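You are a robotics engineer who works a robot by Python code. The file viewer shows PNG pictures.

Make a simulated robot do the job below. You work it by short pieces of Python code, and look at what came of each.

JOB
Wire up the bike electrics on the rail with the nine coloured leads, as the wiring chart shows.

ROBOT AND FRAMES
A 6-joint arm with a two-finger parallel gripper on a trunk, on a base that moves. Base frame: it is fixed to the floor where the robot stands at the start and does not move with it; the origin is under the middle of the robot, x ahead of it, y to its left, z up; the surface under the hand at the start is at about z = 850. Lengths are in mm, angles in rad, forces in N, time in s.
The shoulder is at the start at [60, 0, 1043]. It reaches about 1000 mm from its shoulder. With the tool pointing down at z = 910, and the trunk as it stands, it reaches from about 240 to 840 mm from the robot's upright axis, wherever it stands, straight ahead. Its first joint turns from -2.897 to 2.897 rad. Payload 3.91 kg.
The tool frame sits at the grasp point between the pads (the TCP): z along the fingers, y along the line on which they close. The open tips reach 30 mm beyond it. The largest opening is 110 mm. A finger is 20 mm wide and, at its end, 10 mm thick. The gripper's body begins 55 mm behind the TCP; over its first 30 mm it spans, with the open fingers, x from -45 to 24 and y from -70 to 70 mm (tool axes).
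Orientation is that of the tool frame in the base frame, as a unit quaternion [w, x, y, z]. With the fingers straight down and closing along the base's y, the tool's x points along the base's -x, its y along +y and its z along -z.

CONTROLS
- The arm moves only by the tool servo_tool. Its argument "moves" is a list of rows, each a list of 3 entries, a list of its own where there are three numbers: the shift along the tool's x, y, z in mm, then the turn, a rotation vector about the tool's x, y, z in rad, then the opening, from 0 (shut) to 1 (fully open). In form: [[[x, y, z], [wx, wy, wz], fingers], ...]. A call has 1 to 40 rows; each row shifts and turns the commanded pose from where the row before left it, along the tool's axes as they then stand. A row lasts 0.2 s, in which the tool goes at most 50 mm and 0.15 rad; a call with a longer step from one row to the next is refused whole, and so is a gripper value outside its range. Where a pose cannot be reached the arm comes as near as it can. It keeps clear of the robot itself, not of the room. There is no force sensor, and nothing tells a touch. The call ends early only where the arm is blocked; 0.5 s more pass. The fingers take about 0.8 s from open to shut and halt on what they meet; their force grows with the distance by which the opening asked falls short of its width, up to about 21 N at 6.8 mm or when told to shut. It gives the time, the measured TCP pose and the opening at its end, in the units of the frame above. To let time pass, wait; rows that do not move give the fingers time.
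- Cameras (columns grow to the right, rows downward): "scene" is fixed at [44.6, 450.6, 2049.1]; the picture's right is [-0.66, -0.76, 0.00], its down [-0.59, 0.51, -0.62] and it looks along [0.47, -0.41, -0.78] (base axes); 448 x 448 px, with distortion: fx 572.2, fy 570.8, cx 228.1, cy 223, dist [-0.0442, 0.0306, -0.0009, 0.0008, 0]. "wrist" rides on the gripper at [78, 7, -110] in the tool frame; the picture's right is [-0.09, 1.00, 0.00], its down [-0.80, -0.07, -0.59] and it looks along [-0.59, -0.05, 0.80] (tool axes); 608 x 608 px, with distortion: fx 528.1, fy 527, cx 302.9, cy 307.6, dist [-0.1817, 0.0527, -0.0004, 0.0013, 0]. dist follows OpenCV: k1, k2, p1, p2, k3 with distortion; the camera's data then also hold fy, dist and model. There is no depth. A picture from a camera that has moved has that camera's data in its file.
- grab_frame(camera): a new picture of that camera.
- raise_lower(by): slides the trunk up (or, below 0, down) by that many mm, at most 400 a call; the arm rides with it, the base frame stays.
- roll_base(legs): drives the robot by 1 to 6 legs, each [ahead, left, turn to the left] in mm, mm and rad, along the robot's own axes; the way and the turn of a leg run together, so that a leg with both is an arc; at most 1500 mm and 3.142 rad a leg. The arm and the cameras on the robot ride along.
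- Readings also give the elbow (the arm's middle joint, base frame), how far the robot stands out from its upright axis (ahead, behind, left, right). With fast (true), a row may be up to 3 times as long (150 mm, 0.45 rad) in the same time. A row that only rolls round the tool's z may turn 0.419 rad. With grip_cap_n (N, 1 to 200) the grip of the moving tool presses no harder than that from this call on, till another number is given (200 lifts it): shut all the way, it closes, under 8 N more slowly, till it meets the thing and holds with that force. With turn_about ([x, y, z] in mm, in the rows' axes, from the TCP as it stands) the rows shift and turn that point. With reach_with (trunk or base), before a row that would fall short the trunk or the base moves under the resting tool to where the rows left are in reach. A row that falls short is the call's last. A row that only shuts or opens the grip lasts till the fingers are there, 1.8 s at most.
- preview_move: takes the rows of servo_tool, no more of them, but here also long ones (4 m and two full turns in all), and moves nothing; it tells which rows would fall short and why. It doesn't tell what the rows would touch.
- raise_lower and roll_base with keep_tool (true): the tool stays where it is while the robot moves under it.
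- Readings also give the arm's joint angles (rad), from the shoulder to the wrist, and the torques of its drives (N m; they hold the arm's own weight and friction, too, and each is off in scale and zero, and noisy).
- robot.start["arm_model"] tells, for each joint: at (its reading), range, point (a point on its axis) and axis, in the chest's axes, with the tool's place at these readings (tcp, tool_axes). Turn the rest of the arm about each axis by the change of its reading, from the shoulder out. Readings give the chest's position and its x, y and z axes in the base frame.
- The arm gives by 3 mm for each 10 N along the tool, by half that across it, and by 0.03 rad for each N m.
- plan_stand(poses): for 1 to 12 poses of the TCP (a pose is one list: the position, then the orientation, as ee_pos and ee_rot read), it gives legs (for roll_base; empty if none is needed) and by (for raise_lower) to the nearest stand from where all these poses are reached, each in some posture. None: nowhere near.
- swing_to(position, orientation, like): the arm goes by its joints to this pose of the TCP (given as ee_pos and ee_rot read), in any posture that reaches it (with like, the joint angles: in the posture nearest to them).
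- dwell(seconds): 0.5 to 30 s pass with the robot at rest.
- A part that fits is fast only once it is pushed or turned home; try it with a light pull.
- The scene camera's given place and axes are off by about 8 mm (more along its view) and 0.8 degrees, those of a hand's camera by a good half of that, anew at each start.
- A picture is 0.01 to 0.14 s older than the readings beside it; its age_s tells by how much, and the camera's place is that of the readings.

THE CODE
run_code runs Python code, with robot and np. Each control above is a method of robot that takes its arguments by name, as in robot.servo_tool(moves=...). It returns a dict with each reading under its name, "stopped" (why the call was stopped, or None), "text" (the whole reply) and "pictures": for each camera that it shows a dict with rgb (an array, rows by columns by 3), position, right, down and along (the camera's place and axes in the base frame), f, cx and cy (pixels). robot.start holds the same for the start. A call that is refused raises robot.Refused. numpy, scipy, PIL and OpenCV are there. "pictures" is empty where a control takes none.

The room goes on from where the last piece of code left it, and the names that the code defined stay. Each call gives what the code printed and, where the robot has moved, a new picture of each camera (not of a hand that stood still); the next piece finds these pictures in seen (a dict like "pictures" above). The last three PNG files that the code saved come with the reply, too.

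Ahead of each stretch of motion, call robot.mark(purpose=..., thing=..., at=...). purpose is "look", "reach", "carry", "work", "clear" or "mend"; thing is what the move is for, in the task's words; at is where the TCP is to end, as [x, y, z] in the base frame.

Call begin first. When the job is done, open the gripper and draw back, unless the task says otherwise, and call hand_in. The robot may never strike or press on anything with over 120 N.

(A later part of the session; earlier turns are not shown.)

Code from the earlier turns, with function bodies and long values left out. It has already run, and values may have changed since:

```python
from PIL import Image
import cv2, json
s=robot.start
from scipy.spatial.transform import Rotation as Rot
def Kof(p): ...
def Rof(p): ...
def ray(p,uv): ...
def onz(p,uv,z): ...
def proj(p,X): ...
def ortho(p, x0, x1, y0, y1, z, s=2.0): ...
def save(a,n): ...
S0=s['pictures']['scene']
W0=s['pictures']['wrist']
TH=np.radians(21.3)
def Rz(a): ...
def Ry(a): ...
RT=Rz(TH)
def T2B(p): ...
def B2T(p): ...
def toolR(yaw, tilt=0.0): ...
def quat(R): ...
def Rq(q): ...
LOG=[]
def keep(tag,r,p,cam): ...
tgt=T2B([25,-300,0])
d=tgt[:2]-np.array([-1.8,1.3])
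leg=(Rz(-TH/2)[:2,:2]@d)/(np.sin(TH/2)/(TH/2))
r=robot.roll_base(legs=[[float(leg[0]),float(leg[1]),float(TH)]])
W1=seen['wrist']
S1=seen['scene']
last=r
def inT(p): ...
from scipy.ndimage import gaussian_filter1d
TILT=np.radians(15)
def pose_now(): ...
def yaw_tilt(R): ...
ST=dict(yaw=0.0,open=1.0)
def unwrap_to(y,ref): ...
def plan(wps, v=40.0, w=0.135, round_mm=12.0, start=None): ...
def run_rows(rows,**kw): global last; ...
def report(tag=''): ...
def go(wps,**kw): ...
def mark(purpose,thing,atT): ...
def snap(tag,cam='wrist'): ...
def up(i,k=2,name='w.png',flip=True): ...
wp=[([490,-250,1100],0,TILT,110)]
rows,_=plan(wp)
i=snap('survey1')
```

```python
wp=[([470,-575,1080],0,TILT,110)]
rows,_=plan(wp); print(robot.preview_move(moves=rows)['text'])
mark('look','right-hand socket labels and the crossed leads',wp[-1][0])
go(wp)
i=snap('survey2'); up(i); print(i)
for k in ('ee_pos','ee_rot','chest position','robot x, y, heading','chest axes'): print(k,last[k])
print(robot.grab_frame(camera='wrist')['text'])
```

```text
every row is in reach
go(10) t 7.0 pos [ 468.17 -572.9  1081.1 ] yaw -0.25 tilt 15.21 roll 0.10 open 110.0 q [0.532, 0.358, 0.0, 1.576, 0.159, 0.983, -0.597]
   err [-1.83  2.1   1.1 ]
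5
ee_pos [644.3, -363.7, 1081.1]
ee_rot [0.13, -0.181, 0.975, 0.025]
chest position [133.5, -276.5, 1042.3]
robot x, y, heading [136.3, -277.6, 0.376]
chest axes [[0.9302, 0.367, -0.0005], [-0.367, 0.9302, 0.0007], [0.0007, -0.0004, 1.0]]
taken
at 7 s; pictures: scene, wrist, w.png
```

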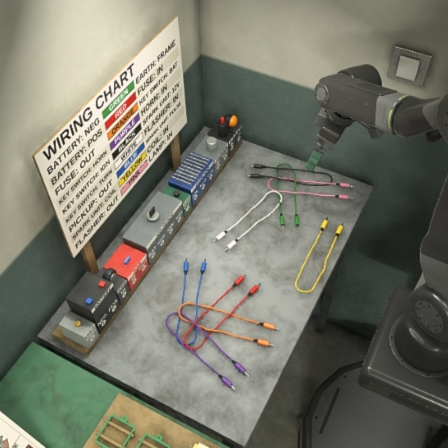

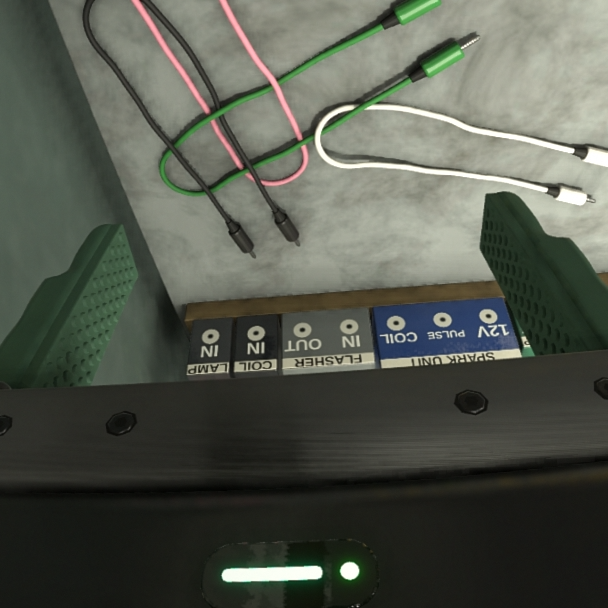

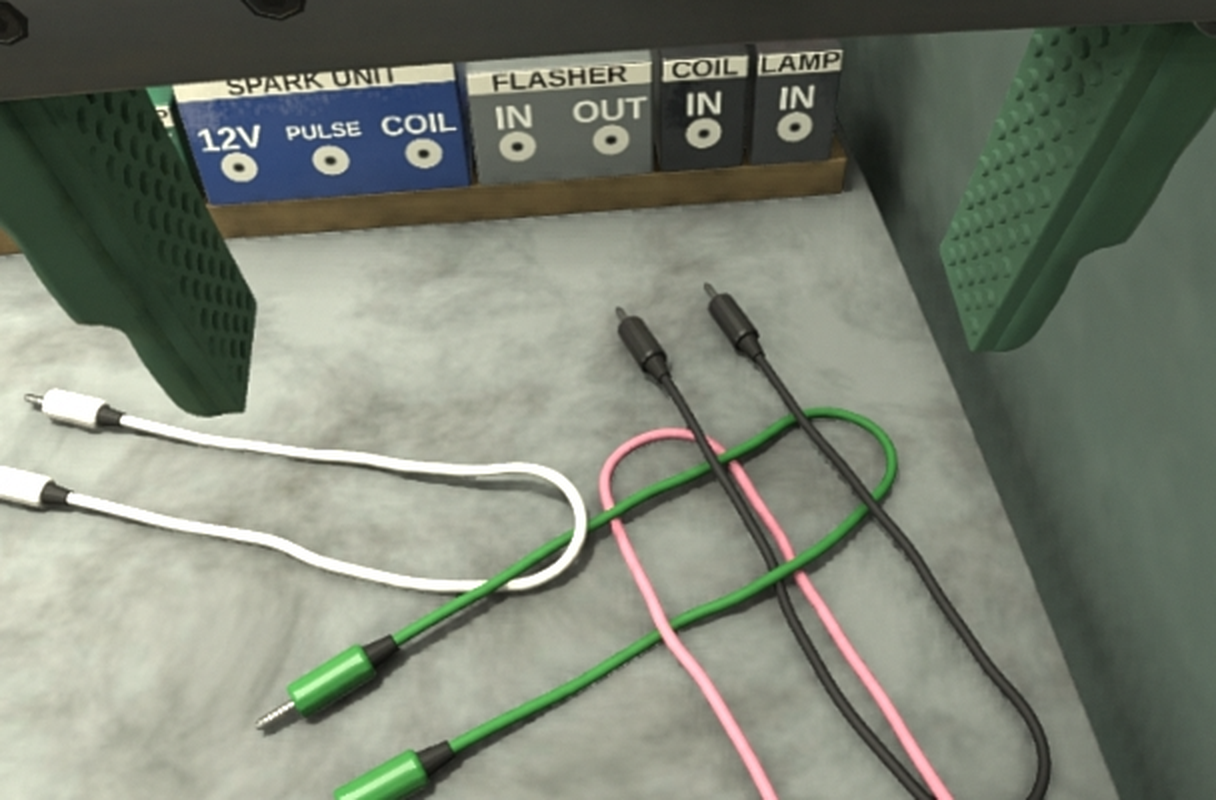

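```python
S2=seen['scene']; keep('survey2',last,S2,'scene')
a=ortho(inT(LOG[5]['p']),440,720,-760,-440,853,4); save((255*(a/255)**0.8).astype('u1'),'a.png')
a=ortho(inT(LOG[4]['p']),480,700,-300,-20,853,4); save(a,'b.png')
save(ortho(inT(S2),300,950,-800,100,855,1.5),'o_scene.png')
```

```text
at 7 s; pictures: a.png, b.png, o_scene.png
```

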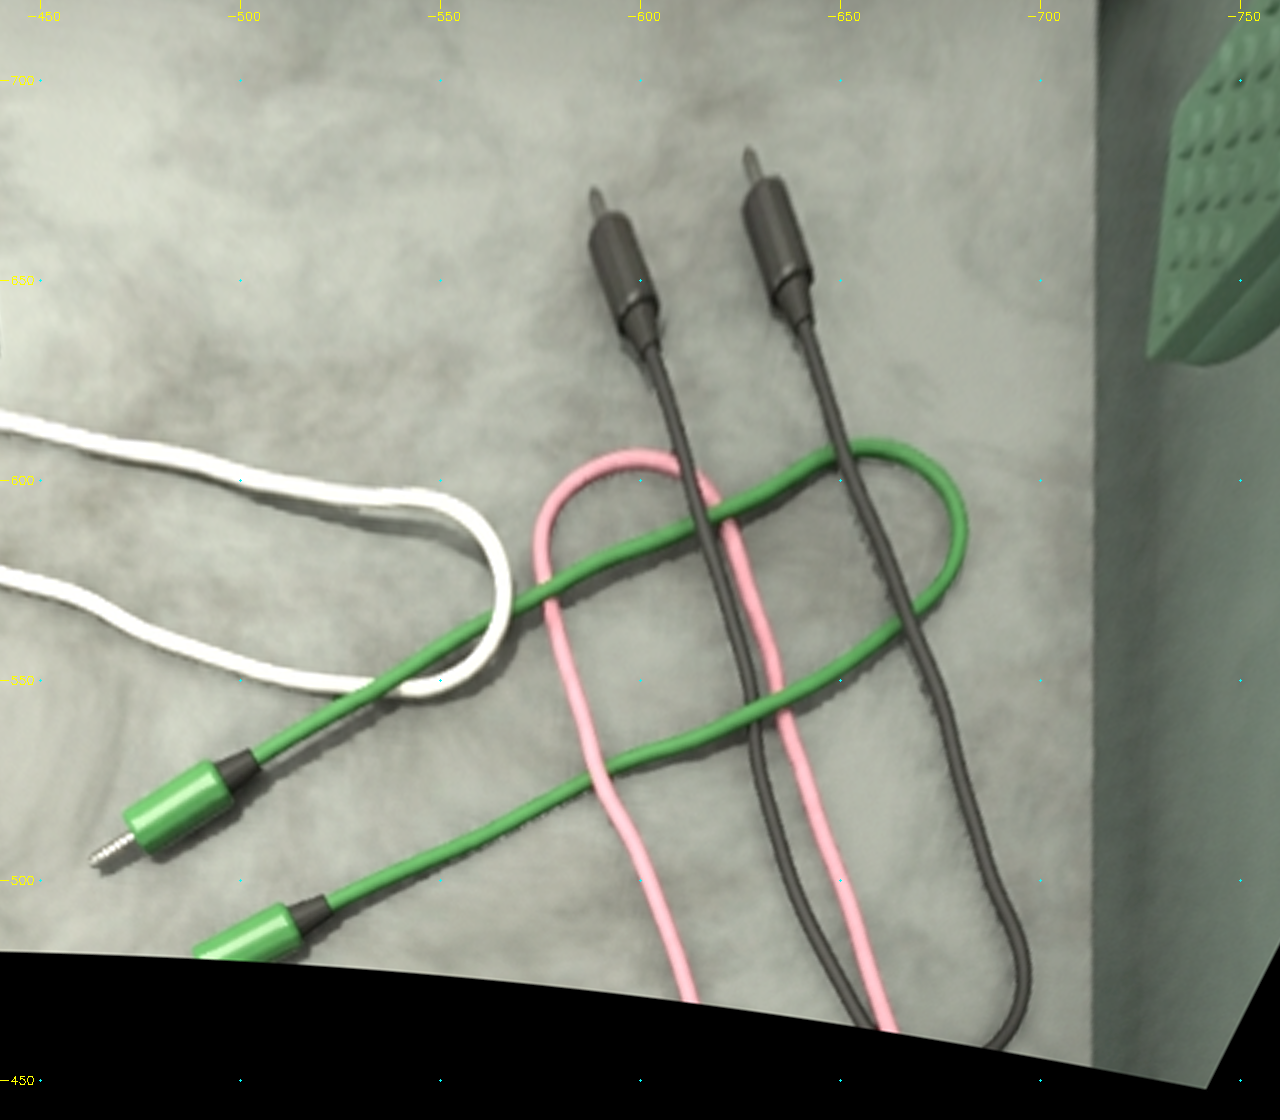

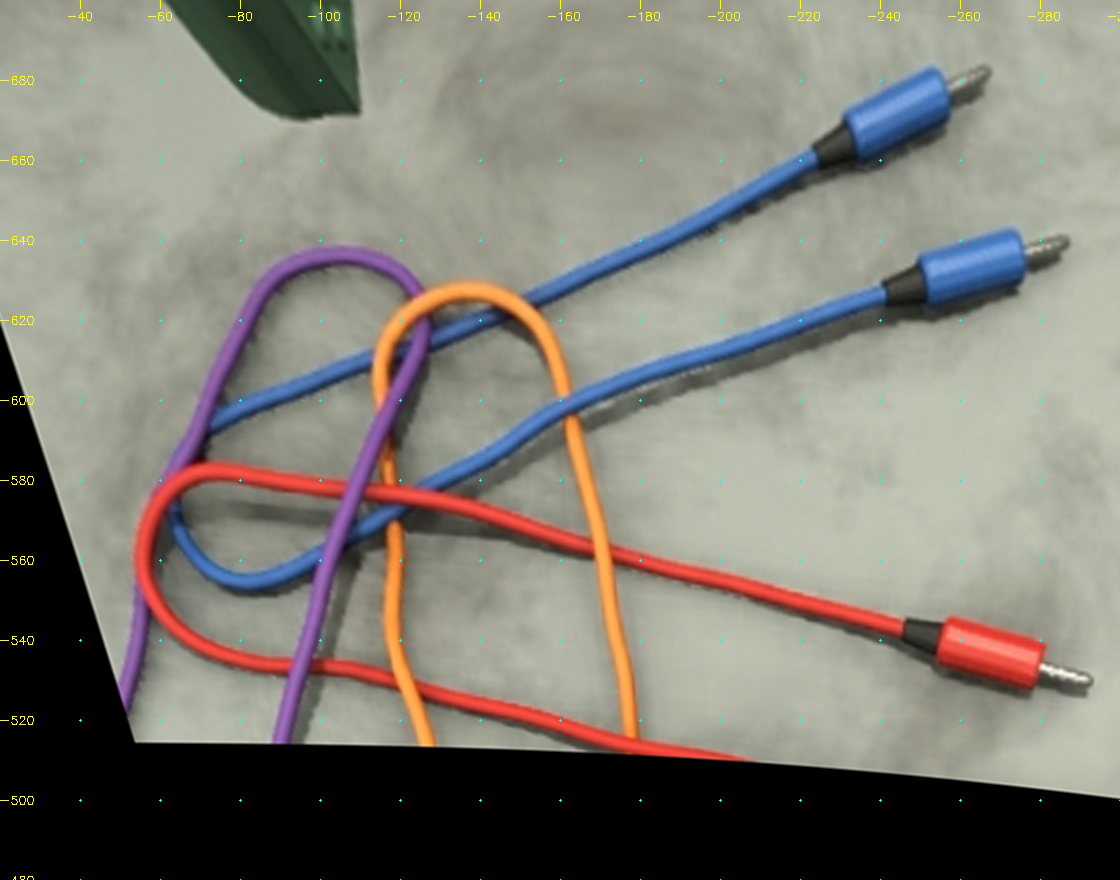

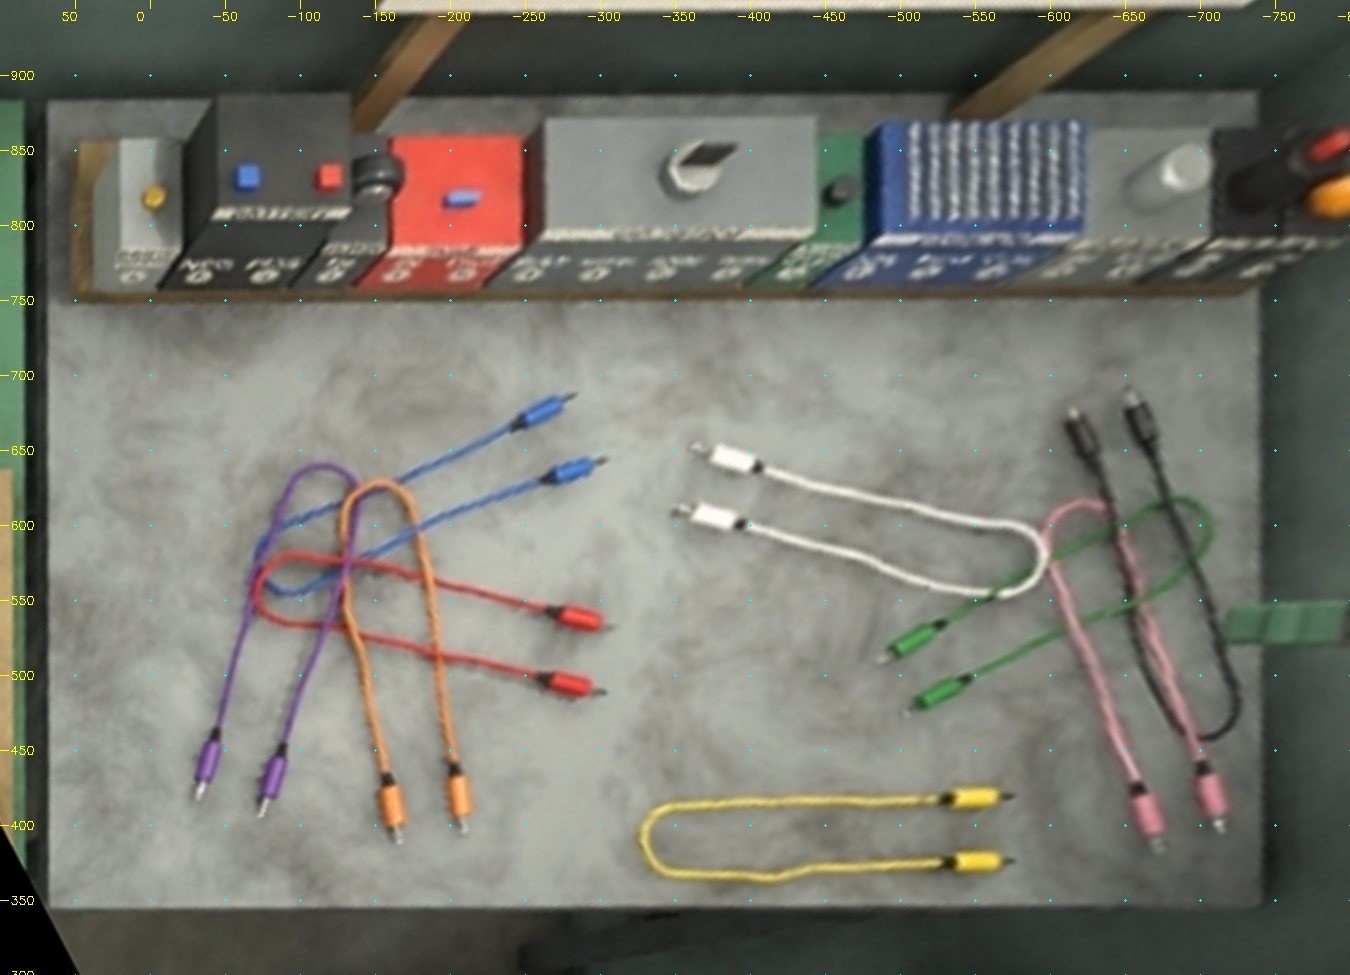

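```python
def tri(obs):
    A=np.zeros((3,3)); b=np.zeros(3)
    for p,uv in obs:
        d=ray(p,uv)[0]; M=np.eye(3)-np.outer(d,d); A+=M; b+=M@p['position']
    X=np.linalg.solve(A,b); return X,[np.round(proj(p,X)-uv,1).tolist() for p,uv in obs]
P=lambda i: inT(LOG[i]['p'])
print(tri([(P(4),(130.5,309.5)),(P(5),(488,315.5))]))
print(tri([(P(4),(10,319)),(P(5),(349,326))]))
print(tri([(P(4),(454.5,286.5)),(P(2),(252,377))]))
def zoom(i,c,half=20,k=12):
    a=LOG[i]['p']['rgb']; x,y=int(c[0]),int(c[1])
    return cv2.resize(a[y-half:y+half,x-half:x+half],None,fx=k,fy=k,interpolation=cv2.INTER_CUBIC)
save(np.vstack([np.hstack([zoom(0,(122,224)),zoom(0,(137,271)),zoom(4,(314,297))]),np.hstack([zoom(0,(486,194)),zoom(0,(480,247)),zoom(5,(349,326))])]),'a.png')
im=Image.fromarray(S2['rgb']).crop((280,130,448,448)).resize((672,1272),Image.LANCZOS)
a=np.array(im).astype(float); save((255*(a/255)**0.55).astype('u1'),'b.png')
```

```text
(array([ 743.98, -425.61,  888.11]), [[0.0, -0.8], [-0.0, 0.8]])
(array([ 744.14, -550.67,  888.18]), [[0.0, -0.8], [-0.0, 0.9]])
(array([ 747.35, -133.09,  886.89]), [[0.1, -0.3], [-0.1, 0.3]])
at 7 s; pictures: a.png, b.png
```

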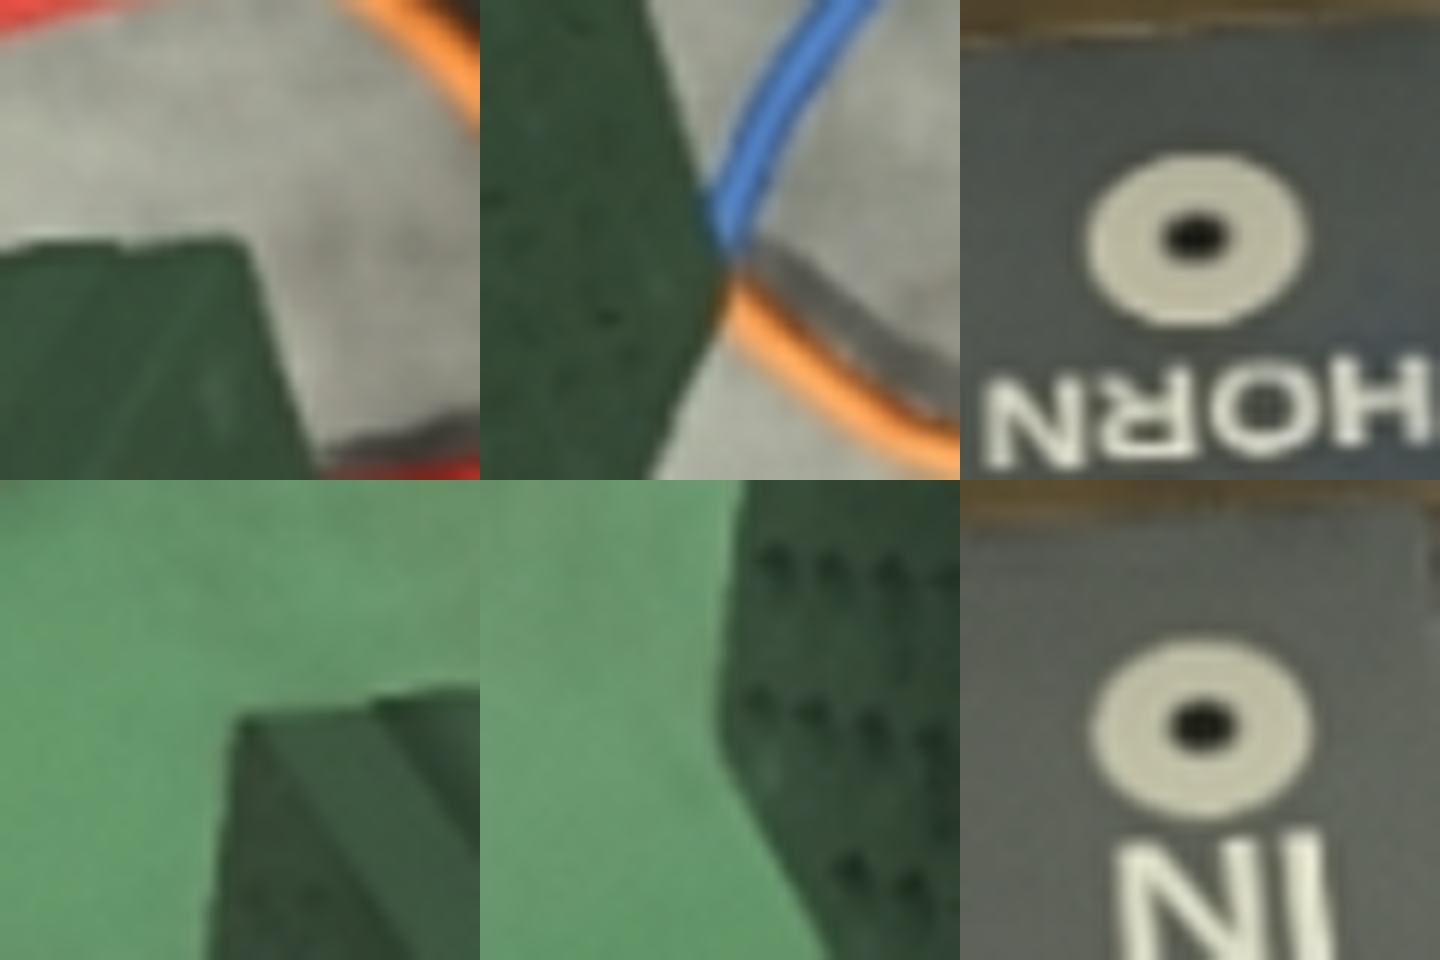

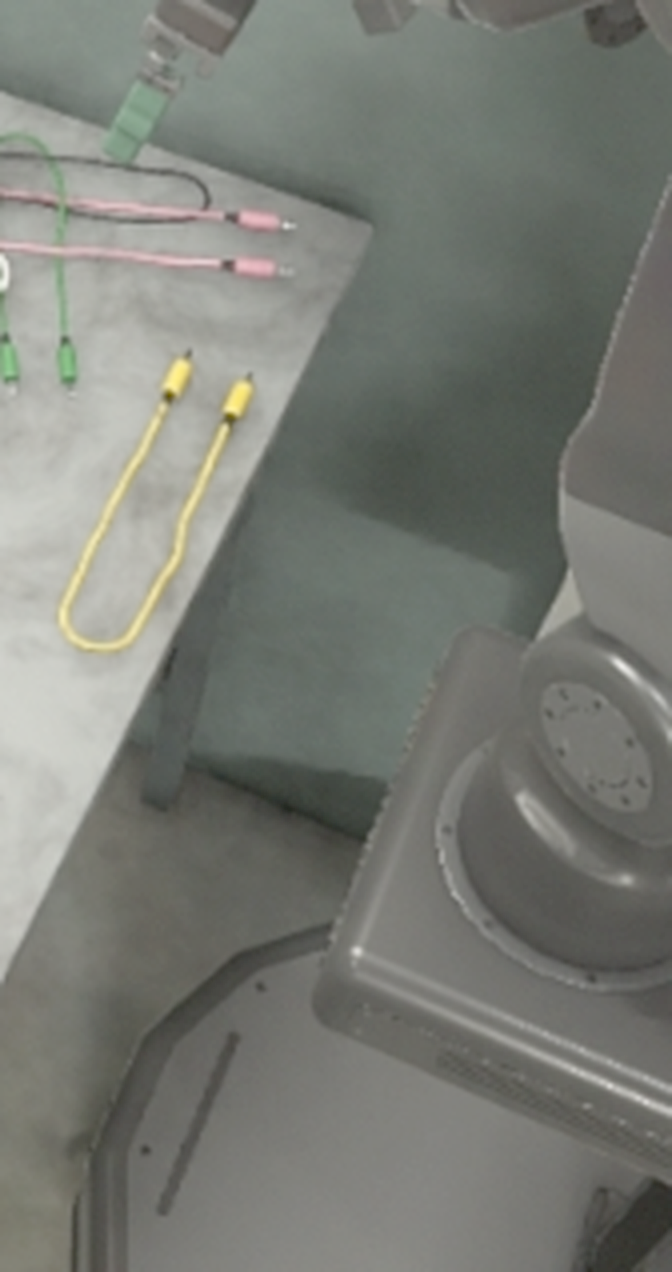

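```python
from scipy.optimize import least_squares
from scipy.ndimage import map_coordinates
NAMES=['EARTH FRAME','BATTERY NEG','BATTERY POS','HORN IN','FUSE IN','FUSE OUT','KEY SWITCH BAT','KEY SWITCH HORN','KEY SWITCH IGN','KEY SWITCH TURN','PICKUP OUT','SPARK UNIT 12V','SPARK UNIT PULSE','SPARK UNIT COIL','FLASHER IN','FLASHER OUT','COIL IN','LAMP IN']
# nominal mount: mean of what the pictures' data give
Ws=[L for L in LOG if L['cam']=='wrist']
M0R=Rot.from_matrix([L['R'].T@Rof(L['p']) for L in Ws]).mean().as_matrix(); M0p=np.mean([L['R'].T@(L['p']['position']-L['pos']) for L in Ws],0)
print(M0p,[ (Rot.from_matrix(M0R.T@L['R'].T@Rof(L['p'])).as_rotvec()*1000, L['R'].T@(L['p']['position']-L['pos'])-M0p) for L in Ws])
def toolpose(i):
    p=inT(LOG[i]['p']); R=Rof(p)@M0R.T
    return p['position']-R@M0p, R
CAL=dict(m=np.zeros(6),rail=np.array([745.,34.,887.,0.,42.]),Rr=8.0,bias=0.,d={},sc=np.zeros(6))
def mkcam(p0,pos,R):
    q=dict(p0); q['position']=pos; q['right'],q['down'],q['along']=R[:,0],R[:,1],R[:,2]; return q
def mount(m=None):
    m=CAL['m'] if m is None else m
    return M0p+m[:3], Rot.from_rotvec(m[3:]).as_matrix()@M0R
def tool_c(i,d=None):
    tp,tR=toolpose(i); d=CAL['d'].get(i,np.zeros(6)) if d is None else d
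    return tp+d[:3], Rot.from_rotvec(d[3:]).as_matrix()@tR
def cam(i,m=None,d=None):
    if LOG[i]['cam']=='scene':
        p=inT(LOG[i]['p']); sc=CAL['sc'] if m is None else m
        return mkcam(p,p['position']+sc[:3],Rot.from_rotvec(sc[3:]).as_matrix()@Rof(p))
    tp,tR=tool_c(i,d); mp,mR=mount(m)
    return mkcam(LOG[i]['p'],tp+tR@mp,tR@mR)
def camtool(i=0,m=None):
    mp,mR=mount(m); return mkcam(LOG[i]['p'],mp,mR)
def sock(k,rail=None):
    u,v,z,a,sp=CAL['rail'] if rail is None else rail
    return np.array([u+np.sin(a)*sp*k, v-np.cos(a)*sp*k, z])
def on_face(c,uv,rail=None):
    rail=CAL['rail'] if rail is None else rail
    a=rail[3]; n=np.array([np.cos(a),np.sin(a),0]); d=ray(c,uv)
    return c['position']+d*(((sock(0,rail)-c['position'])@n)/(d@n))[:,None]
def ring(i,k,c=None,search=6.,minfrac=0.45):
    c=cam(i) if c is None else c
    rgb=LOG[i]['p']['rgb'].astype('f4'); g=rgb.min(2)*0.5+rgb[...,1]*0.5
    C=sock(k).copy(); Rr=CAL['Rr']
    if ((C-c['position'])@c['along'])<30: return None
    uv=proj(c,C)
    if not(8<uv[0]<600 and 8<uv[1]<385-uv[0]*0.055): return None
    ang=np.linspace(0,2*np.pi,72,endpoint=False); E=np.c_[0*ang,np.cos(ang),np.sin(ang)]
    # coarse search
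    st=0.5; ax=np.arange(-(search+12),search+12.01,st); A,B=np.meshgrid(ax,ax)
    q=proj(c,C+np.c_[0*A.ravel(),A.ravel(),B.ravel()])
    patch=map_coordinates(g,[q[:,1],q[:,0]],order=1,mode='nearest').reshape(A.shape).astype('f4')
    t=np.arange(-10,10.01,st); rr=np.hypot(*np.meshgrid(t,t)); T=((rr<Rr)&(rr>2.4)).astype('f4')
    m=cv2.matchTemplate(patch,T,cv2.TM_CCOEFF_NORMED); iy,ix=np.unravel_index(m.argmax(),m.shape); score=m.max()
    if score<0.4: return None
    C=C+np.array([0,ax[ix+20],ax[iy+20]]); rad=Rr
    for it in range(2):
        rs=np.linspace(rad-2.0,rad+1.6,37)
        q=proj(c,(C+E[:,None,:]*rs[None,:,None]).reshape(-1,3))
        pr=map_coordinates(g,[q[:,1],q[:,0]],order=1,mode='nearest').reshape(72,-1)
        hi=np.median(pr[:,:5]); lo=np.percentile(pr[:,-3:].mean(1),40); mid=(hi+lo)/2
        if hi-lo<25: return None
        pts=[]
        for j in range(72):
            p=pr[j]
            if abs(p[:4].mean()-hi)>0.25*(hi-lo) or abs(p[-3:].mean()-lo)>0.25*(hi-lo): continue
            w=np.where((p[:-1]>=mid)&(p[1:]<mid))[0]
            if len(w)!=1: continue
            w=w[0]; pts.append(C+E[j]*(rs[w]+(p[w]-mid)/(p[w]-p[w+1])*(rs[1]-rs[0])))
        pts=np.array(pts)
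        if len(pts)<72*minfrac: return None
        f=least_squares(lambda x:np.hypot(pts[:,1]-x[0],pts[:,2]-x[1])-x[2],[C[1],C[2],rad],loss='cauchy',f_scale=0.1)
        C=np.array([C[0],f.x[0],f.x[1]]); rad=f.x[2]; ok=abs(f.fun)<max(0.2,3*np.median(abs(f.fun)))
    return dict(k=k,C=C,rad=rad,uv=proj(c,C),edge=proj(c,pts[ok]),score=score,n=int(ok.sum()),rms=float(np.std(f.fun[ok])))
RINGS={}
def find_rings(i,verbose=True,**kw):
    out=[x for x in (ring(i,k,**kw) for k in range(18)) if x]
    RINGS[i]=out
    if verbose:
        for x in out: print(i,x['k'],'off',x['C']-sock(x['k']),'rad %.2f n %d rms %.2f score %.2f'%(x['rad'],x['n'],x['rms'],x['score']),x['uv'])
    return out
for i in (0,2,4,5): find_rings(i)
ct=camtool()
FC=[((122.0,223.3),(10,-55,30)),((137.6,271.5),(-10,-55,30)),((485.3,193.3),(10,55,30)),((479.5,247.5),(-10,55,30))]
for uv,X in FC: print(uv,proj(ct,X))
```

```text
[  78.35    7.45 -109.17] [(array([ 0.56,  1.6 , -2.69]), array([-0.34, -0.22, -0.35])), (array([-0.01, -0.98,  0.66]), array([-0.27, -0.26, -0.42])), (array([ 0.35, -0.09,  2.06]), array([-1.09, -0.29, -0.12])), (array([-0.91, -0.53, -0.04]), array([1.69, 0.77, 0.89]))]
0 0 off [0.   2.73 1.07] rad 8.01 n 70 rms 0.07 score 0.83 [387.58 336.03]
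0 1 off [0.   2.81 0.88] rad 8.08 n 70 rms 0.07 score 0.92 [347.07 350.66]
0 2 off [0.   2.93 0.88] rad 8.15 n 69 rms 0.08 score 0.92 [308.15 364.73]
4 4 off [ 0.   -0.13  2.26] rad 8.02 n 71 rms 0.06 score 0.93 [454.33 286.58]
4 5 off [0.   0.35 2.2 ] rad 8.04 n 70 rms 0.05 score 0.94 [407.59 289.88]
4 6 off [0.   0.87 1.98] rad 8.05 n 71 rms 0.07 score 0.92 [360.44 293.11]
4 7 off [0.   1.3  1.92] rad 8.05 n 71 rms 0.07 score 0.93 [313.15 296.52]
4 8 off [0.   1.64 1.86] rad 8.06 n 67 rms 0.07 score 0.92 [266.14 299.93]
4 9 off [0.   1.94 1.72] rad 8.14 n 67 rms 0.09 score 0.92 [219.85 303.25]
4 10 off [0.   2.12 1.55] rad 8.09 n 70 rms 0.08 score 0.94 [174.57 306.5 ]
4 11 off [0.   2.13 1.46] rad 8.18 n 67 rms 0.09 score 0.90 [130.56 309.75]
5 11 off [ 0.    2.76 -0.18] rad 8.17 n 66 rms 0.07 score 0.92 [487.83 315.79]
5 12 off [ 0.    2.94 -0.15] rad 8.20 n 72 rms 0.07 score 0.93 [442.05 319.32]
5 13 off [ 0.    3.08 -0.15] rad 8.18 n 70 rms 0.07 score 0.93 [395.56 322.82]
5 14 off [ 0.    3.15 -0.13] rad 8.08 n 72 rms 0.05 score 0.90 [348.68 326.3 ]
5 15 off [ 0.    3.24 -0.22] rad 8.10 n 72 rms 0.06 score 0.91 [301.93 329.59]
5 16 off [ 0.    3.24 -0.19] rad 8.09 n 63 rms 0.07 score 0.93 [255.59 332.91]
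5 17 off [ 0.    3.19 -0.25] rad 8.09 n 69 rms 0.06 score 0.93 [210.08 336.02]
(122.0, 223.3) [117.53 229.75]
(137.6, 271.5) [134.65 284.11]
(485.3, 193.3) [485.73 200.55]
(479.5, 247.5) [479.19 258.74]
at 7 s; pictures: none, as the robot has not moved
```

```python
PTS={}   # name -> list of (picture, uv) of static points
def BA(ids=None,verbose=True,sp=1.0,sr=0.002):
    ids=[i for i in RINGS if RINGS[i]] if ids is None else ids
    ids=sorted(set(ids)|{i for o in PTS.values() for i,_ in o if LOG[i]['cam']=='wrist'})
    names=list(PTS)
    X0=[tri([(cam(i),uv) for i,uv in PTS[n]])[0] for n in names]
    x0=np.r_[CAL['m'],CAL['rail'],CAL['Rr'],CAL['bias'],CAL.get('fw',9.),CAL.get('fz',30.),CAL['sc'],np.concatenate([CAL['d'].get(i,np.zeros(6)) for i in ids]),np.ravel(X0)]
    def f(x):
        m,rail,Rr,bias,fw,fz,sc=x[:6],x[6:11],x[11],x[12],x[13],x[14],x[15:21]
        D=x[21:21+6*len(ids)].reshape(-1,6); XP=x[21+6*len(ids):].reshape(-1,3)
        res=[m[:3]/3.0,m[3:]/0.006,[bias/0.2,(fz-30)/1.0],sc[:3]/10,sc[3:]/0.012,(D[:,:3]/sp).ravel(),(D[:,3:]/sr).ravel()]
        cs={i:cam(i,m,d) for i,d in zip(ids,D)}
        for i in ids:
            c=cs[i]
            for o in RINGS.get(i,[]):
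                e=o['edge'][::4]; Q=on_face(c,e,rail); C=sock(o['k'],rail); s=c['f']/np.linalg.norm(C-c['position'])
                res.append(((np.linalg.norm(Q-C,axis=1)-Rr)*s-bias)/0.35)
        ct=camtool(0,m)
        for uv,X in FC: res.append((proj(ct,[X[0]/10*fw,X[1],fz])-uv)/1.5)
        for n,X in zip(names,XP):
            for i,uv in PTS[n]:
                c=cs[i] if i in cs else cam(i,sc)
                res.append((proj(c,X)-uv)/0.5)
        return np.concatenate(res)
    r=least_squares(f,x0,x_scale='jac',loss='soft_l1',f_scale=2.0); x=r.x
    CAL.update(m=x[:6],rail=x[6:11],Rr=x[11],bias=x[12],fw=x[13],fz=x[14],sc=x[15:21])
    for i,d in zip(ids,x[21:21+6*len(ids)].reshape(-1,6)): CAL['d'][i]=d
    XP=dict(zip(names,x[21+6*len(ids):].reshape(-1,3)))
    sd=np.sqrt(np.diag(np.linalg.pinv(r.jac.T@r.jac)))
    if verbose:
        print('rms',np.sqrt(np.mean(r.fun**2)),'mount',x[:3],x[3:6]*1000,'sd',sd[:3],sd[3:6]*1000)
        print('rail',x[6:9],'ang mrad %.2f sp %.3f'%(x[9]*1000,x[10]),'sd',sd[6:11],'Rr,bias,fw,fz',x[11:15]); print('scene',x[15:18],x[18:21]*1000)
        for i in ids: print(' ',i,CAL['d'][i][:3],CAL['d'][i][3:]*1000)
    return XP
def blob(i,uv,col,half=9):
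    a=LOG[i]['p']['rgb'].astype(float); x,y=int(round(uv[0])),int(round(uv[1]))
    w=a[max(y-half,0):y+half+1,max(x-half,0):x+half+1]; sat=w.max(2)-w.min(2)
    m=(sat>0.5*sat.max()).astype('u1'); k=max(half//4,2); m=cv2.morphologyEx(m,cv2.MORPH_OPEN,np.ones((k,k),'u1'))
    n,lab,st,cen=cv2.connectedComponentsWithStats(m); cen=cen[1:]+[max(x-half,0),max(y-half,0)]
    return cen[np.argmin(np.linalg.norm(cen-uv,axis=1))]
BA()
# plug bodies as tie points between wrist and scene pictures
tie={'blue1':((672,-244),(4,)),'blue2':((634,-263),(4,)),'red1':((536,-267),(2,4)),'red2':((491,-260),(2,)),'pur1':((442,-23),(0,2)),'pur2':((431,-65),(0,2)),'or1':((418,-187),(2,)),'gr1':((519,-484),(5,))}
for n,(xy,ws) in tie.items():
    X=np.r_[xy,856.]; o=[]
    for i in ws: o.append((i,blob(i,proj(P(i),X),None,26)))
    o.append((6,blob(6,proj(P(6),X+[2,-20,0]),None,9))); PTS[n]=o
print(PTS)
XP=BA()
for n in XP: print(n,XP[n])
c=cam(6)
for uv in [(280+190/4,130+768/4),(280+365/4,130+838/4),(280+135/4,130+745/4),(1130/3,1115/3)]: print('wall base',onz(c,uv,0))
print('table corners',onz(c,(735/3,1338/3),850),onz(c,(1118/3,558/3),850),onz(c,(113/3,1003/3),850))
```

```text
rms 0.2940991502209111 mount [-1.18 -1.38 -2.86] [-3.62 -2.41 -0.91] sd [0.71 0.47 1.16] [1.79 4.16 2.37]
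rail [748.78  35.71 890.74] ang mrad -4.07 sp 41.915 sd [1.51 1.28 1.94 0.   0.11] Rr,bias,fw,fz [ 8.11  0.01  9.13 30.17]
scene [-0. -0.  0.] [ 0.  0. -0.]
  0 [ 0.48 -0.23  0.14] [ 0.25 -0.41 -0.38]
  4 [-1.02  0.4   0.15] [0.21 0.41 1.64]
  5 [ 0.45 -0.17 -0.3 ] [ 0.01 -0.22 -1.16]
{'blue1': [(4, array([323.53, 206.26])), (6, array([186.55, 266.88]))], 'blue2': [(4, array([296.43, 170.11])), (6, array([204.06, 267.03]))], 'red1': [(2, array([ 71.91, 182.41])), (4, array([275.99,  50.88])), (6, array([240.22, 280.67]))], 'red2': [(2, array([ 64.99, 134.72])), (6, array([254.67, 289.82]))], 'pur1': [(0, array([164.6 ,  58.76])), (2, array([347.51,  39.35])), (6, array([227.3 , 382.35]))], 'pur2': [(0, array([112.27,  73.36])), (2, array([289.64,  29.11])), (6, array([240.26, 368.04]))], 'or1': [(2, array([126.74,  30.53])), (6, array([269.41, 326.69]))], 'gr1': [(5, array([444.23,  61.79])), (6, array([282.6 , 220.97]))]}
rms 0.29117928483735717 mount [-1.12 -1.34 -2.96] [-3.38 -2.56 -0.86] sd [0.69 0.46 1.15] [1.76 4.03 2.27]
rail [748.71  35.99 890.67] ang mrad -3.69 sp 41.939 sd [1.43 1.23 1.89 0.   0.1 ] Rr,bias,fw,fz [ 8.11  0.01  9.14 30.11]
scene [ 5.41 -1.11 -5.46] [11.22 -3.31 -3.43]
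  0 [0.19 0.14 0.25] [ 0.39 -0.38 -0.34]
  2 [ 0.29 -0.39 -0.02] [-0.38 -0.32 -0.43]
  4 [-1.1   0.48  0.14] [0.31 0.57 1.99]
  5 [ 0.44 -0.21 -0.32] [ 0.   -0.13 -0.98]
blue1 [ 674.54 -242.77  855.67]
blue2 [ 635.11 -261.69  856.58]
red1 [ 537.31 -266.28  858.11]
red2 [ 493.47 -256.72  862.7 ]
pur1 [445.8  -22.8  855.84]
pur2 [434.86 -65.08 856.98]
or1 [ 421.88 -187.99  853.37]
gr1 [ 521.32 -483.23  857.11]
wall base [ 375.98 -736.21   -0.  ]
wall base [ 195.2 -742.4    0. ]
wall base [ 434.72 -735.24    0.  ]
wall base [ 133.04 -624.16   -0.  ]
table corners [351.41  79.42 850.  ] [ 351.4  -716.39  850.  ] [889.73  75.31 850.  ]
at 7 s; pictures: none, as the robot has not moved
```

```python
DIM=dict(Lb=26.,rb=6.5,Lp=14.,rp=2.0,Lk=10.,rk0=4.5,rk1=2.6)
ZT=850.
def axis(yaw,pitch): return np.array([np.cos(yaw)*np.cos(pitch),np.sin(yaw)*np.cos(pitch),np.sin(pitch)])
def circ(c,a,r,n=48):
    h=np.array([0,1.,0]) if abs(a[1])<0.7 else np.array([1.,0,0])
    e1=np.cross(a,h); e1/=np.linalg.norm(e1); e2=np.cross(a,e1); t=np.linspace(0,2*np.pi,n,endpoint=False)
    return c+r*(np.outer(np.cos(t),e1)+np.outer(np.sin(t),e2))
def parts(C,a,D):
    h=D['Lb']/2; ch=0.7
    body=np.r_[circ(C+a*h,a,D['rb']-ch),circ(C+a*(h-ch),a,D['rb']),circ(C-a*(h-ch),a,D['rb']),circ(C-a*h,a,D['rb']-ch)]
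    rp=D['rp']; e=C+a*(h+D['Lp']-rp)
    pin=np.r_[circ(C+a*h,a,rp,24),np.concatenate([circ(e+a*rp*np.sin(t),a,rp*np.cos(t)+1e-3,24) for t in np.linspace(0,np.pi/2,6)])]
    boot=np.r_[circ(C-a*h,a,D['rk0'],32),circ(C-a*(h+D['Lk']),a,D['rk1'],32)]
    return body,pin,boot
def hulls(c,C,a,D):
    out=[]
    for X in parts(C,a,D):
        uv=proj(c,X); out.append(uv[cv2.convexHull(uv.astype('f4'),returnPoints=False).ravel()])
    return out
def sdist(H,Q):
    E=np.roll(H,-1,0)-H; l=np.linalg.norm(E,axis=1); ok=l>1e-6; N=np.c_[E[ok,1],-E[ok,0]]/l[ok,None]; H=H[ok]
    if ((H.mean(0)-H)*N).sum(1).mean()>0: N=-N
    d=((Q[:,None,:]-H[None])*N[None]).sum(2); j=d.argmax(1)
    return d.max(1),N[j]
def resamp(H,st=1.5):
    Hc=np.r_[H,H[:1]]; s=np.r_[0,np.cumsum(np.linalg.norm(np.diff(Hc,axis=0),axis=1))]; t=np.arange(0,s[-1],st)
    return np.c_[np.interp(t,s,Hc[:,0]),np.interp(t,s,Hc[:,1])]
def finger_hulls(i):
    ct=camtool(i); o=LOG[i]['open']/2; out=[]
    for sg in (-1,1):
        X=[[x,sg*(o+y),z] for z,w,th in ((30,9.2,10),(-45,12,26)) for x in (-w,w) for y in (0,th)]
        uv=proj(ct,X); out.append(uv[cv2.convexHull(uv.astype('f4'),returnPoints=False).ravel()])
    return out
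def edges(i,c,C,a,D,w):
    img=cv2.GaussianBlur(LOG[i]['p']['rgb'].astype('f4'),(0,0),0.6)
    Hs=hulls(c,C,a,D); FH=finger_hulls(i) if LOG[i]['cam']=='wrist' else []; out=[]
    toward=(c['position']-C)@a
    for j,H in enumerate(Hs):
        Q=resamp(H); _,N=sdist(H,Q); ok=(Q[:,0]>w+2)&(Q[:,0]<img.shape[1]-3-w)&(Q[:,1]>w+2)&(Q[:,1]<(385-Q[:,0]*0.055 if FH else 440))
        for j2,H2 in enumerate(Hs):
            if j2==j: continue
            if j==0 and ((j2==1 and toward<D['Lb']/2) or (j2==2 and toward>-D['Lb']/2)): continue
            ok&=sdist(H2,Q)[0]>1.0
        if j==2: ok&=np.abs(N@((proj(c,C+a)-proj(c,C))/np.linalg.norm(proj(c,C+a)-proj(c,C))))<0.5
        for H2 in FH: ok&=sdist(H2,Q)[0]>2.0
        Q,N=Q[ok],N[ok]
        if not len(Q): out.append(np.zeros((0,2))); continue
        ww=min(w,3) if j==1 else w
        t=np.arange(-ww,ww+0.01,0.25); S=Q[:,None]+N[:,None]*t[None,:,None]
        pr=np.stack([map_coordinates(img[...,ch],[S[...,1],S[...,0]],order=3,mode='nearest',prefilter=False) for ch in range(3)],-1)
        g=np.gradient(pr,axis=1); gm=np.sqrt((g**2).sum(2)+3*((g-g.mean(2,keepdims=True))**2).sum(2))
        gm=gm*np.exp(-0.5*(t/(1.5*ww))**2); k=gm.argmax(1); good=(gm.max(1)>1.5)&(k>0)&(k<len(t)-1)
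        out.append(S[np.arange(len(k)),k][good])
    return out
def fit_plug(ids,C0,yaw0,pitch0=0.,sz=0.3,spitch=0.02,dims=(),ws=(5,3,2,2),cams=None,z0=None,verbose=True):
    D=dict(DIM); x=np.r_[C0,yaw0,pitch0,[D[k] for k in dims]]; z0=C0[2] if z0 is None else z0
    cams={i:cam(i) for i in ids} if cams is None else cams
    for w in ws:
        D.update(zip(dims,x[5:])); Es={i:edges(i,cams[i],x[:3],axis(x[3],x[4]),D,w) for i in ids}
        def f(x):
            D2=dict(D); D2.update(zip(dims,x[5:])); res=[[(x[2]-z0)/sz,(x[4]-pitch0)/spitch]]
            for i in ids:
                for H,E in zip(hulls(cams[i],x[:3],axis(x[3],x[4]),D2),Es[i]):
                    if len(E):
                        d=sdist(H,E)[0]/0.5; res.append(0.6*np.sign(d)*np.sqrt(np.log1p(d*d)))
            return np.concatenate(res)
        r=least_squares(f,x,x_scale=np.r_[1,1,1,.05,.05,np.ones(len(dims))],diff_step=None); x=r.x
    D.update(zip(dims,x[5:]))
    o=dict(C=x[:3],yaw=x[3],pitch=x[4],D=D,E=Es,cams=cams,a=axis(x[3],x[4]))
    if verbose: print('plug',x[:3],'yaw %.1f pitch %.1f'%tuple(np.degrees(x[3:5])),dict(zip(dims,x[5:].round(2))),'n',len(r.fun),'rms %.2f'%np.sqrt(np.mean(r.fun**2)))
    return o
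def show_plug(i,o,half=None,size=600,rot=True,extra=()):
    c=o['cams'][i] if i in o['cams'] else cam(i); ctr=proj(c,o['C']); half=half or int(38*c['f']/np.linalg.norm(o['C']-c['position']))
    k=size/(2*half); M=np.array([[k,0,size/2-k*ctr[0]],[0,k,size/2-k*ctr[1]]])
    if rot: M=np.array([[-k,0,size/2+k*ctr[0]],[0,-k,size/2+k*ctr[1]]])
    im=cv2.warpAffine(LOG[i]['p']['rgb'],M,(size,size),flags=cv2.INTER_CUBIC); T=lambda Q:(Q@M[:,:2].T+M[:,2])
    for H in hulls(c,o['C'],o['a'],o['D']):
        for q in T(resamp(H,6/k)): cv2.circle(im,tuple(int(round(z)) for z in q),1,(255,0,255),-1)
    for Q in extra:
        for q in T(np.array(Q).reshape(-1,2)): cv2.circle(im,tuple(int(round(z)) for z in q),1,(0,255,255),-1)
    return im
al=('Lb','rb','Lp','rp','rk0','rk1')
o1=fit_plug([4,2],[537,-266,856.5],np.radians(-104),dims=al,sz=3)
o2=fit_plug([5],[521,-483,856.5],np.radians(120),dims=al)
o3=fit_plug([0,2],[445.8,-22.8,856.5],np.radians(162),dims=al,sz=3)
Cw=onz(cam(4),(167,187),856.5); print(Cw)
o4=fit_plug([4,5],Cw,np.radians(78),dims=al,sz=3)
save(np.vstack([np.hstack([show_plug(4,o1),show_plug(5,o2)]),np.hstack([show_plug(2,o3),show_plug(4,o4)])]),'a.png')
```

```text
plug [ 537.25 -267.1   855.83] yaw -105.6 pitch 0.0 {'Lb': np.float64(25.48), 'rb': np.float64(5.39), 'Lp': np.float64(14.09), 'rp': np.float64(0.81), 'rk0': np.float64(4.26), 'rk1': np.float64(2.43)} n 192 rms 0.31
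plug [ 520.95 -483.84  856.5 ] yaw 123.9 pitch -0.0 {'Lb': np.float64(25.36), 'rb': np.float64(4.37), 'Lp': np.float64(15.44), 'rp': np.float64(1.35), 'rk0': np.float64(2.16), 'rk1': np.float64(1.23)} n 121 rms 0.33
plug [445.14 -23.52 854.28] yaw 163.5 pitch 0.5 {'Lb': np.float64(24.62), 'rb': np.float64(5.83), 'Lp': np.float64(13.02), 'rp': np.float64(-0.83), 'rk0': np.float64(4.15), 'rk1': np.float64(2.77)} n 200 rms 0.34
[ 639.48 -365.19  856.5 ]
plug [ 641.6  -366.74  852.21] yaw 71.4 pitch -0.3 {'Lb': np.float64(25.5), 'rb': np.float64(7.05), 'Lp': np.float64(14.01), 'rp': np.float64(2.85), 'rk0': np.float64(5.48), 'rk1': np.float64(4.1)} n 176 rms 0.43
at 7 s; pictures: a.png
```

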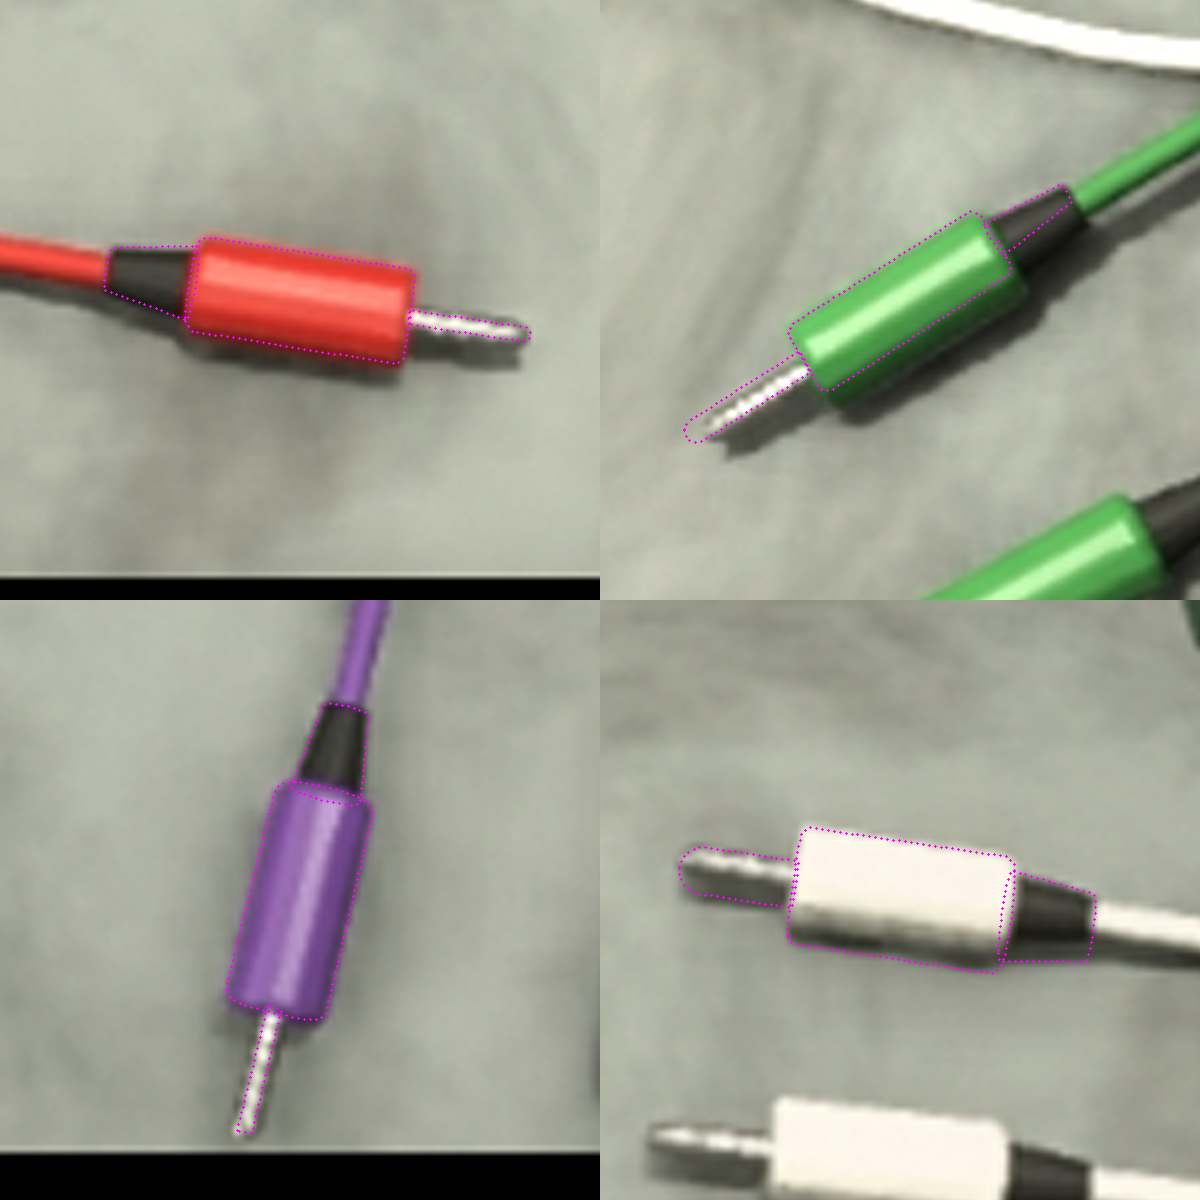

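```python
DIM.update(Lb=25.,rb=6.,Lp=14.,rp=2.,Lk=10.,rk0=4.3,rk1=2.5)
CMD=dict(p=pose_now()[0].copy(),R=pose_now()[1].copy()); HIST=[]
def run_rows(rows,**kw):
    global last
    for i in range(0,len(rows),40):
        last=robot.servo_tool(moves=rows[i:i+40],**kw)
        for sh,ro,_ in rows[i:i+40]:
            CMD['p']=CMD['p']+CMD['R']@np.array(sh); CMD['R']=CMD['R']@Rot.from_rotvec(ro).as_matrix()
        if last['stopped']: print('STOPPED',last['stopped'],last['text'][:300]); break
    ST['open']=rows[-1][2]
    p,R=pose_now(); e=np.r_[p-CMD['p'],Rot.from_matrix(R@CMD['R'].T).as_rotvec()*1000]
    HIST.append((last['time_s'],p,e,last['joint angles'],last['joint torques'])); print('   meas-cmd',e)
    return last
def grasp_tcp(C,yaw,tilt=TILT,clear=1.3,back=2.0,zt=None):
    zt=ZT if zt is None else zt
    z=zt+clear+30*np.cos(tilt)+9.2*np.sin(tilt)
    fw=(z-(zt+DIM['rb']))*np.tan(tilt)+back
    return np.array([C[0]-fw*np.cos(yaw),C[1]-fw*np.sin(yaw),z])
yaw=np.radians(76); G=grasp_tcp([640,-365.5],yaw); H=G+[0,0,45]
wp=[(H+[-25,-35,45],yaw*0.9,TILT,34),(H,yaw,TILT,30)]
rows,_=plan(wp); print(robot.preview_move(moves=rows)['text'])
mark('reach','white lead, first plug',G)
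go(wp)
i=snap('hover w1'); print(i, toolpose(i)[0]-pose_now()[0])
o=fit_plug([i],[640,-365.5,856],yaw)
save(show_plug(i,o,size=900),'a.png')
```

```text
every row is in reach
   meas-cmd [-1.48 -2.94 -0.96 -1.1   7.23 -3.82]
go(12) t 10.6 pos [ 636.31 -377.31  926.7 ] yaw 75.78 tilt 14.84 roll 0.39 open 29.6 q [0.115, 0.819, 0.0, 1.304, 0.304, 1.009, -1.595]
   err [-1.48 -2.94 -0.96]
7 [1.18 0.3  0.21]
plug [ 642.1  -365.19  855.81] yaw 72.2 pitch -0.2 {} n 149 rms 0.48
at 11 s; pictures: scene, wrist, a.png
```

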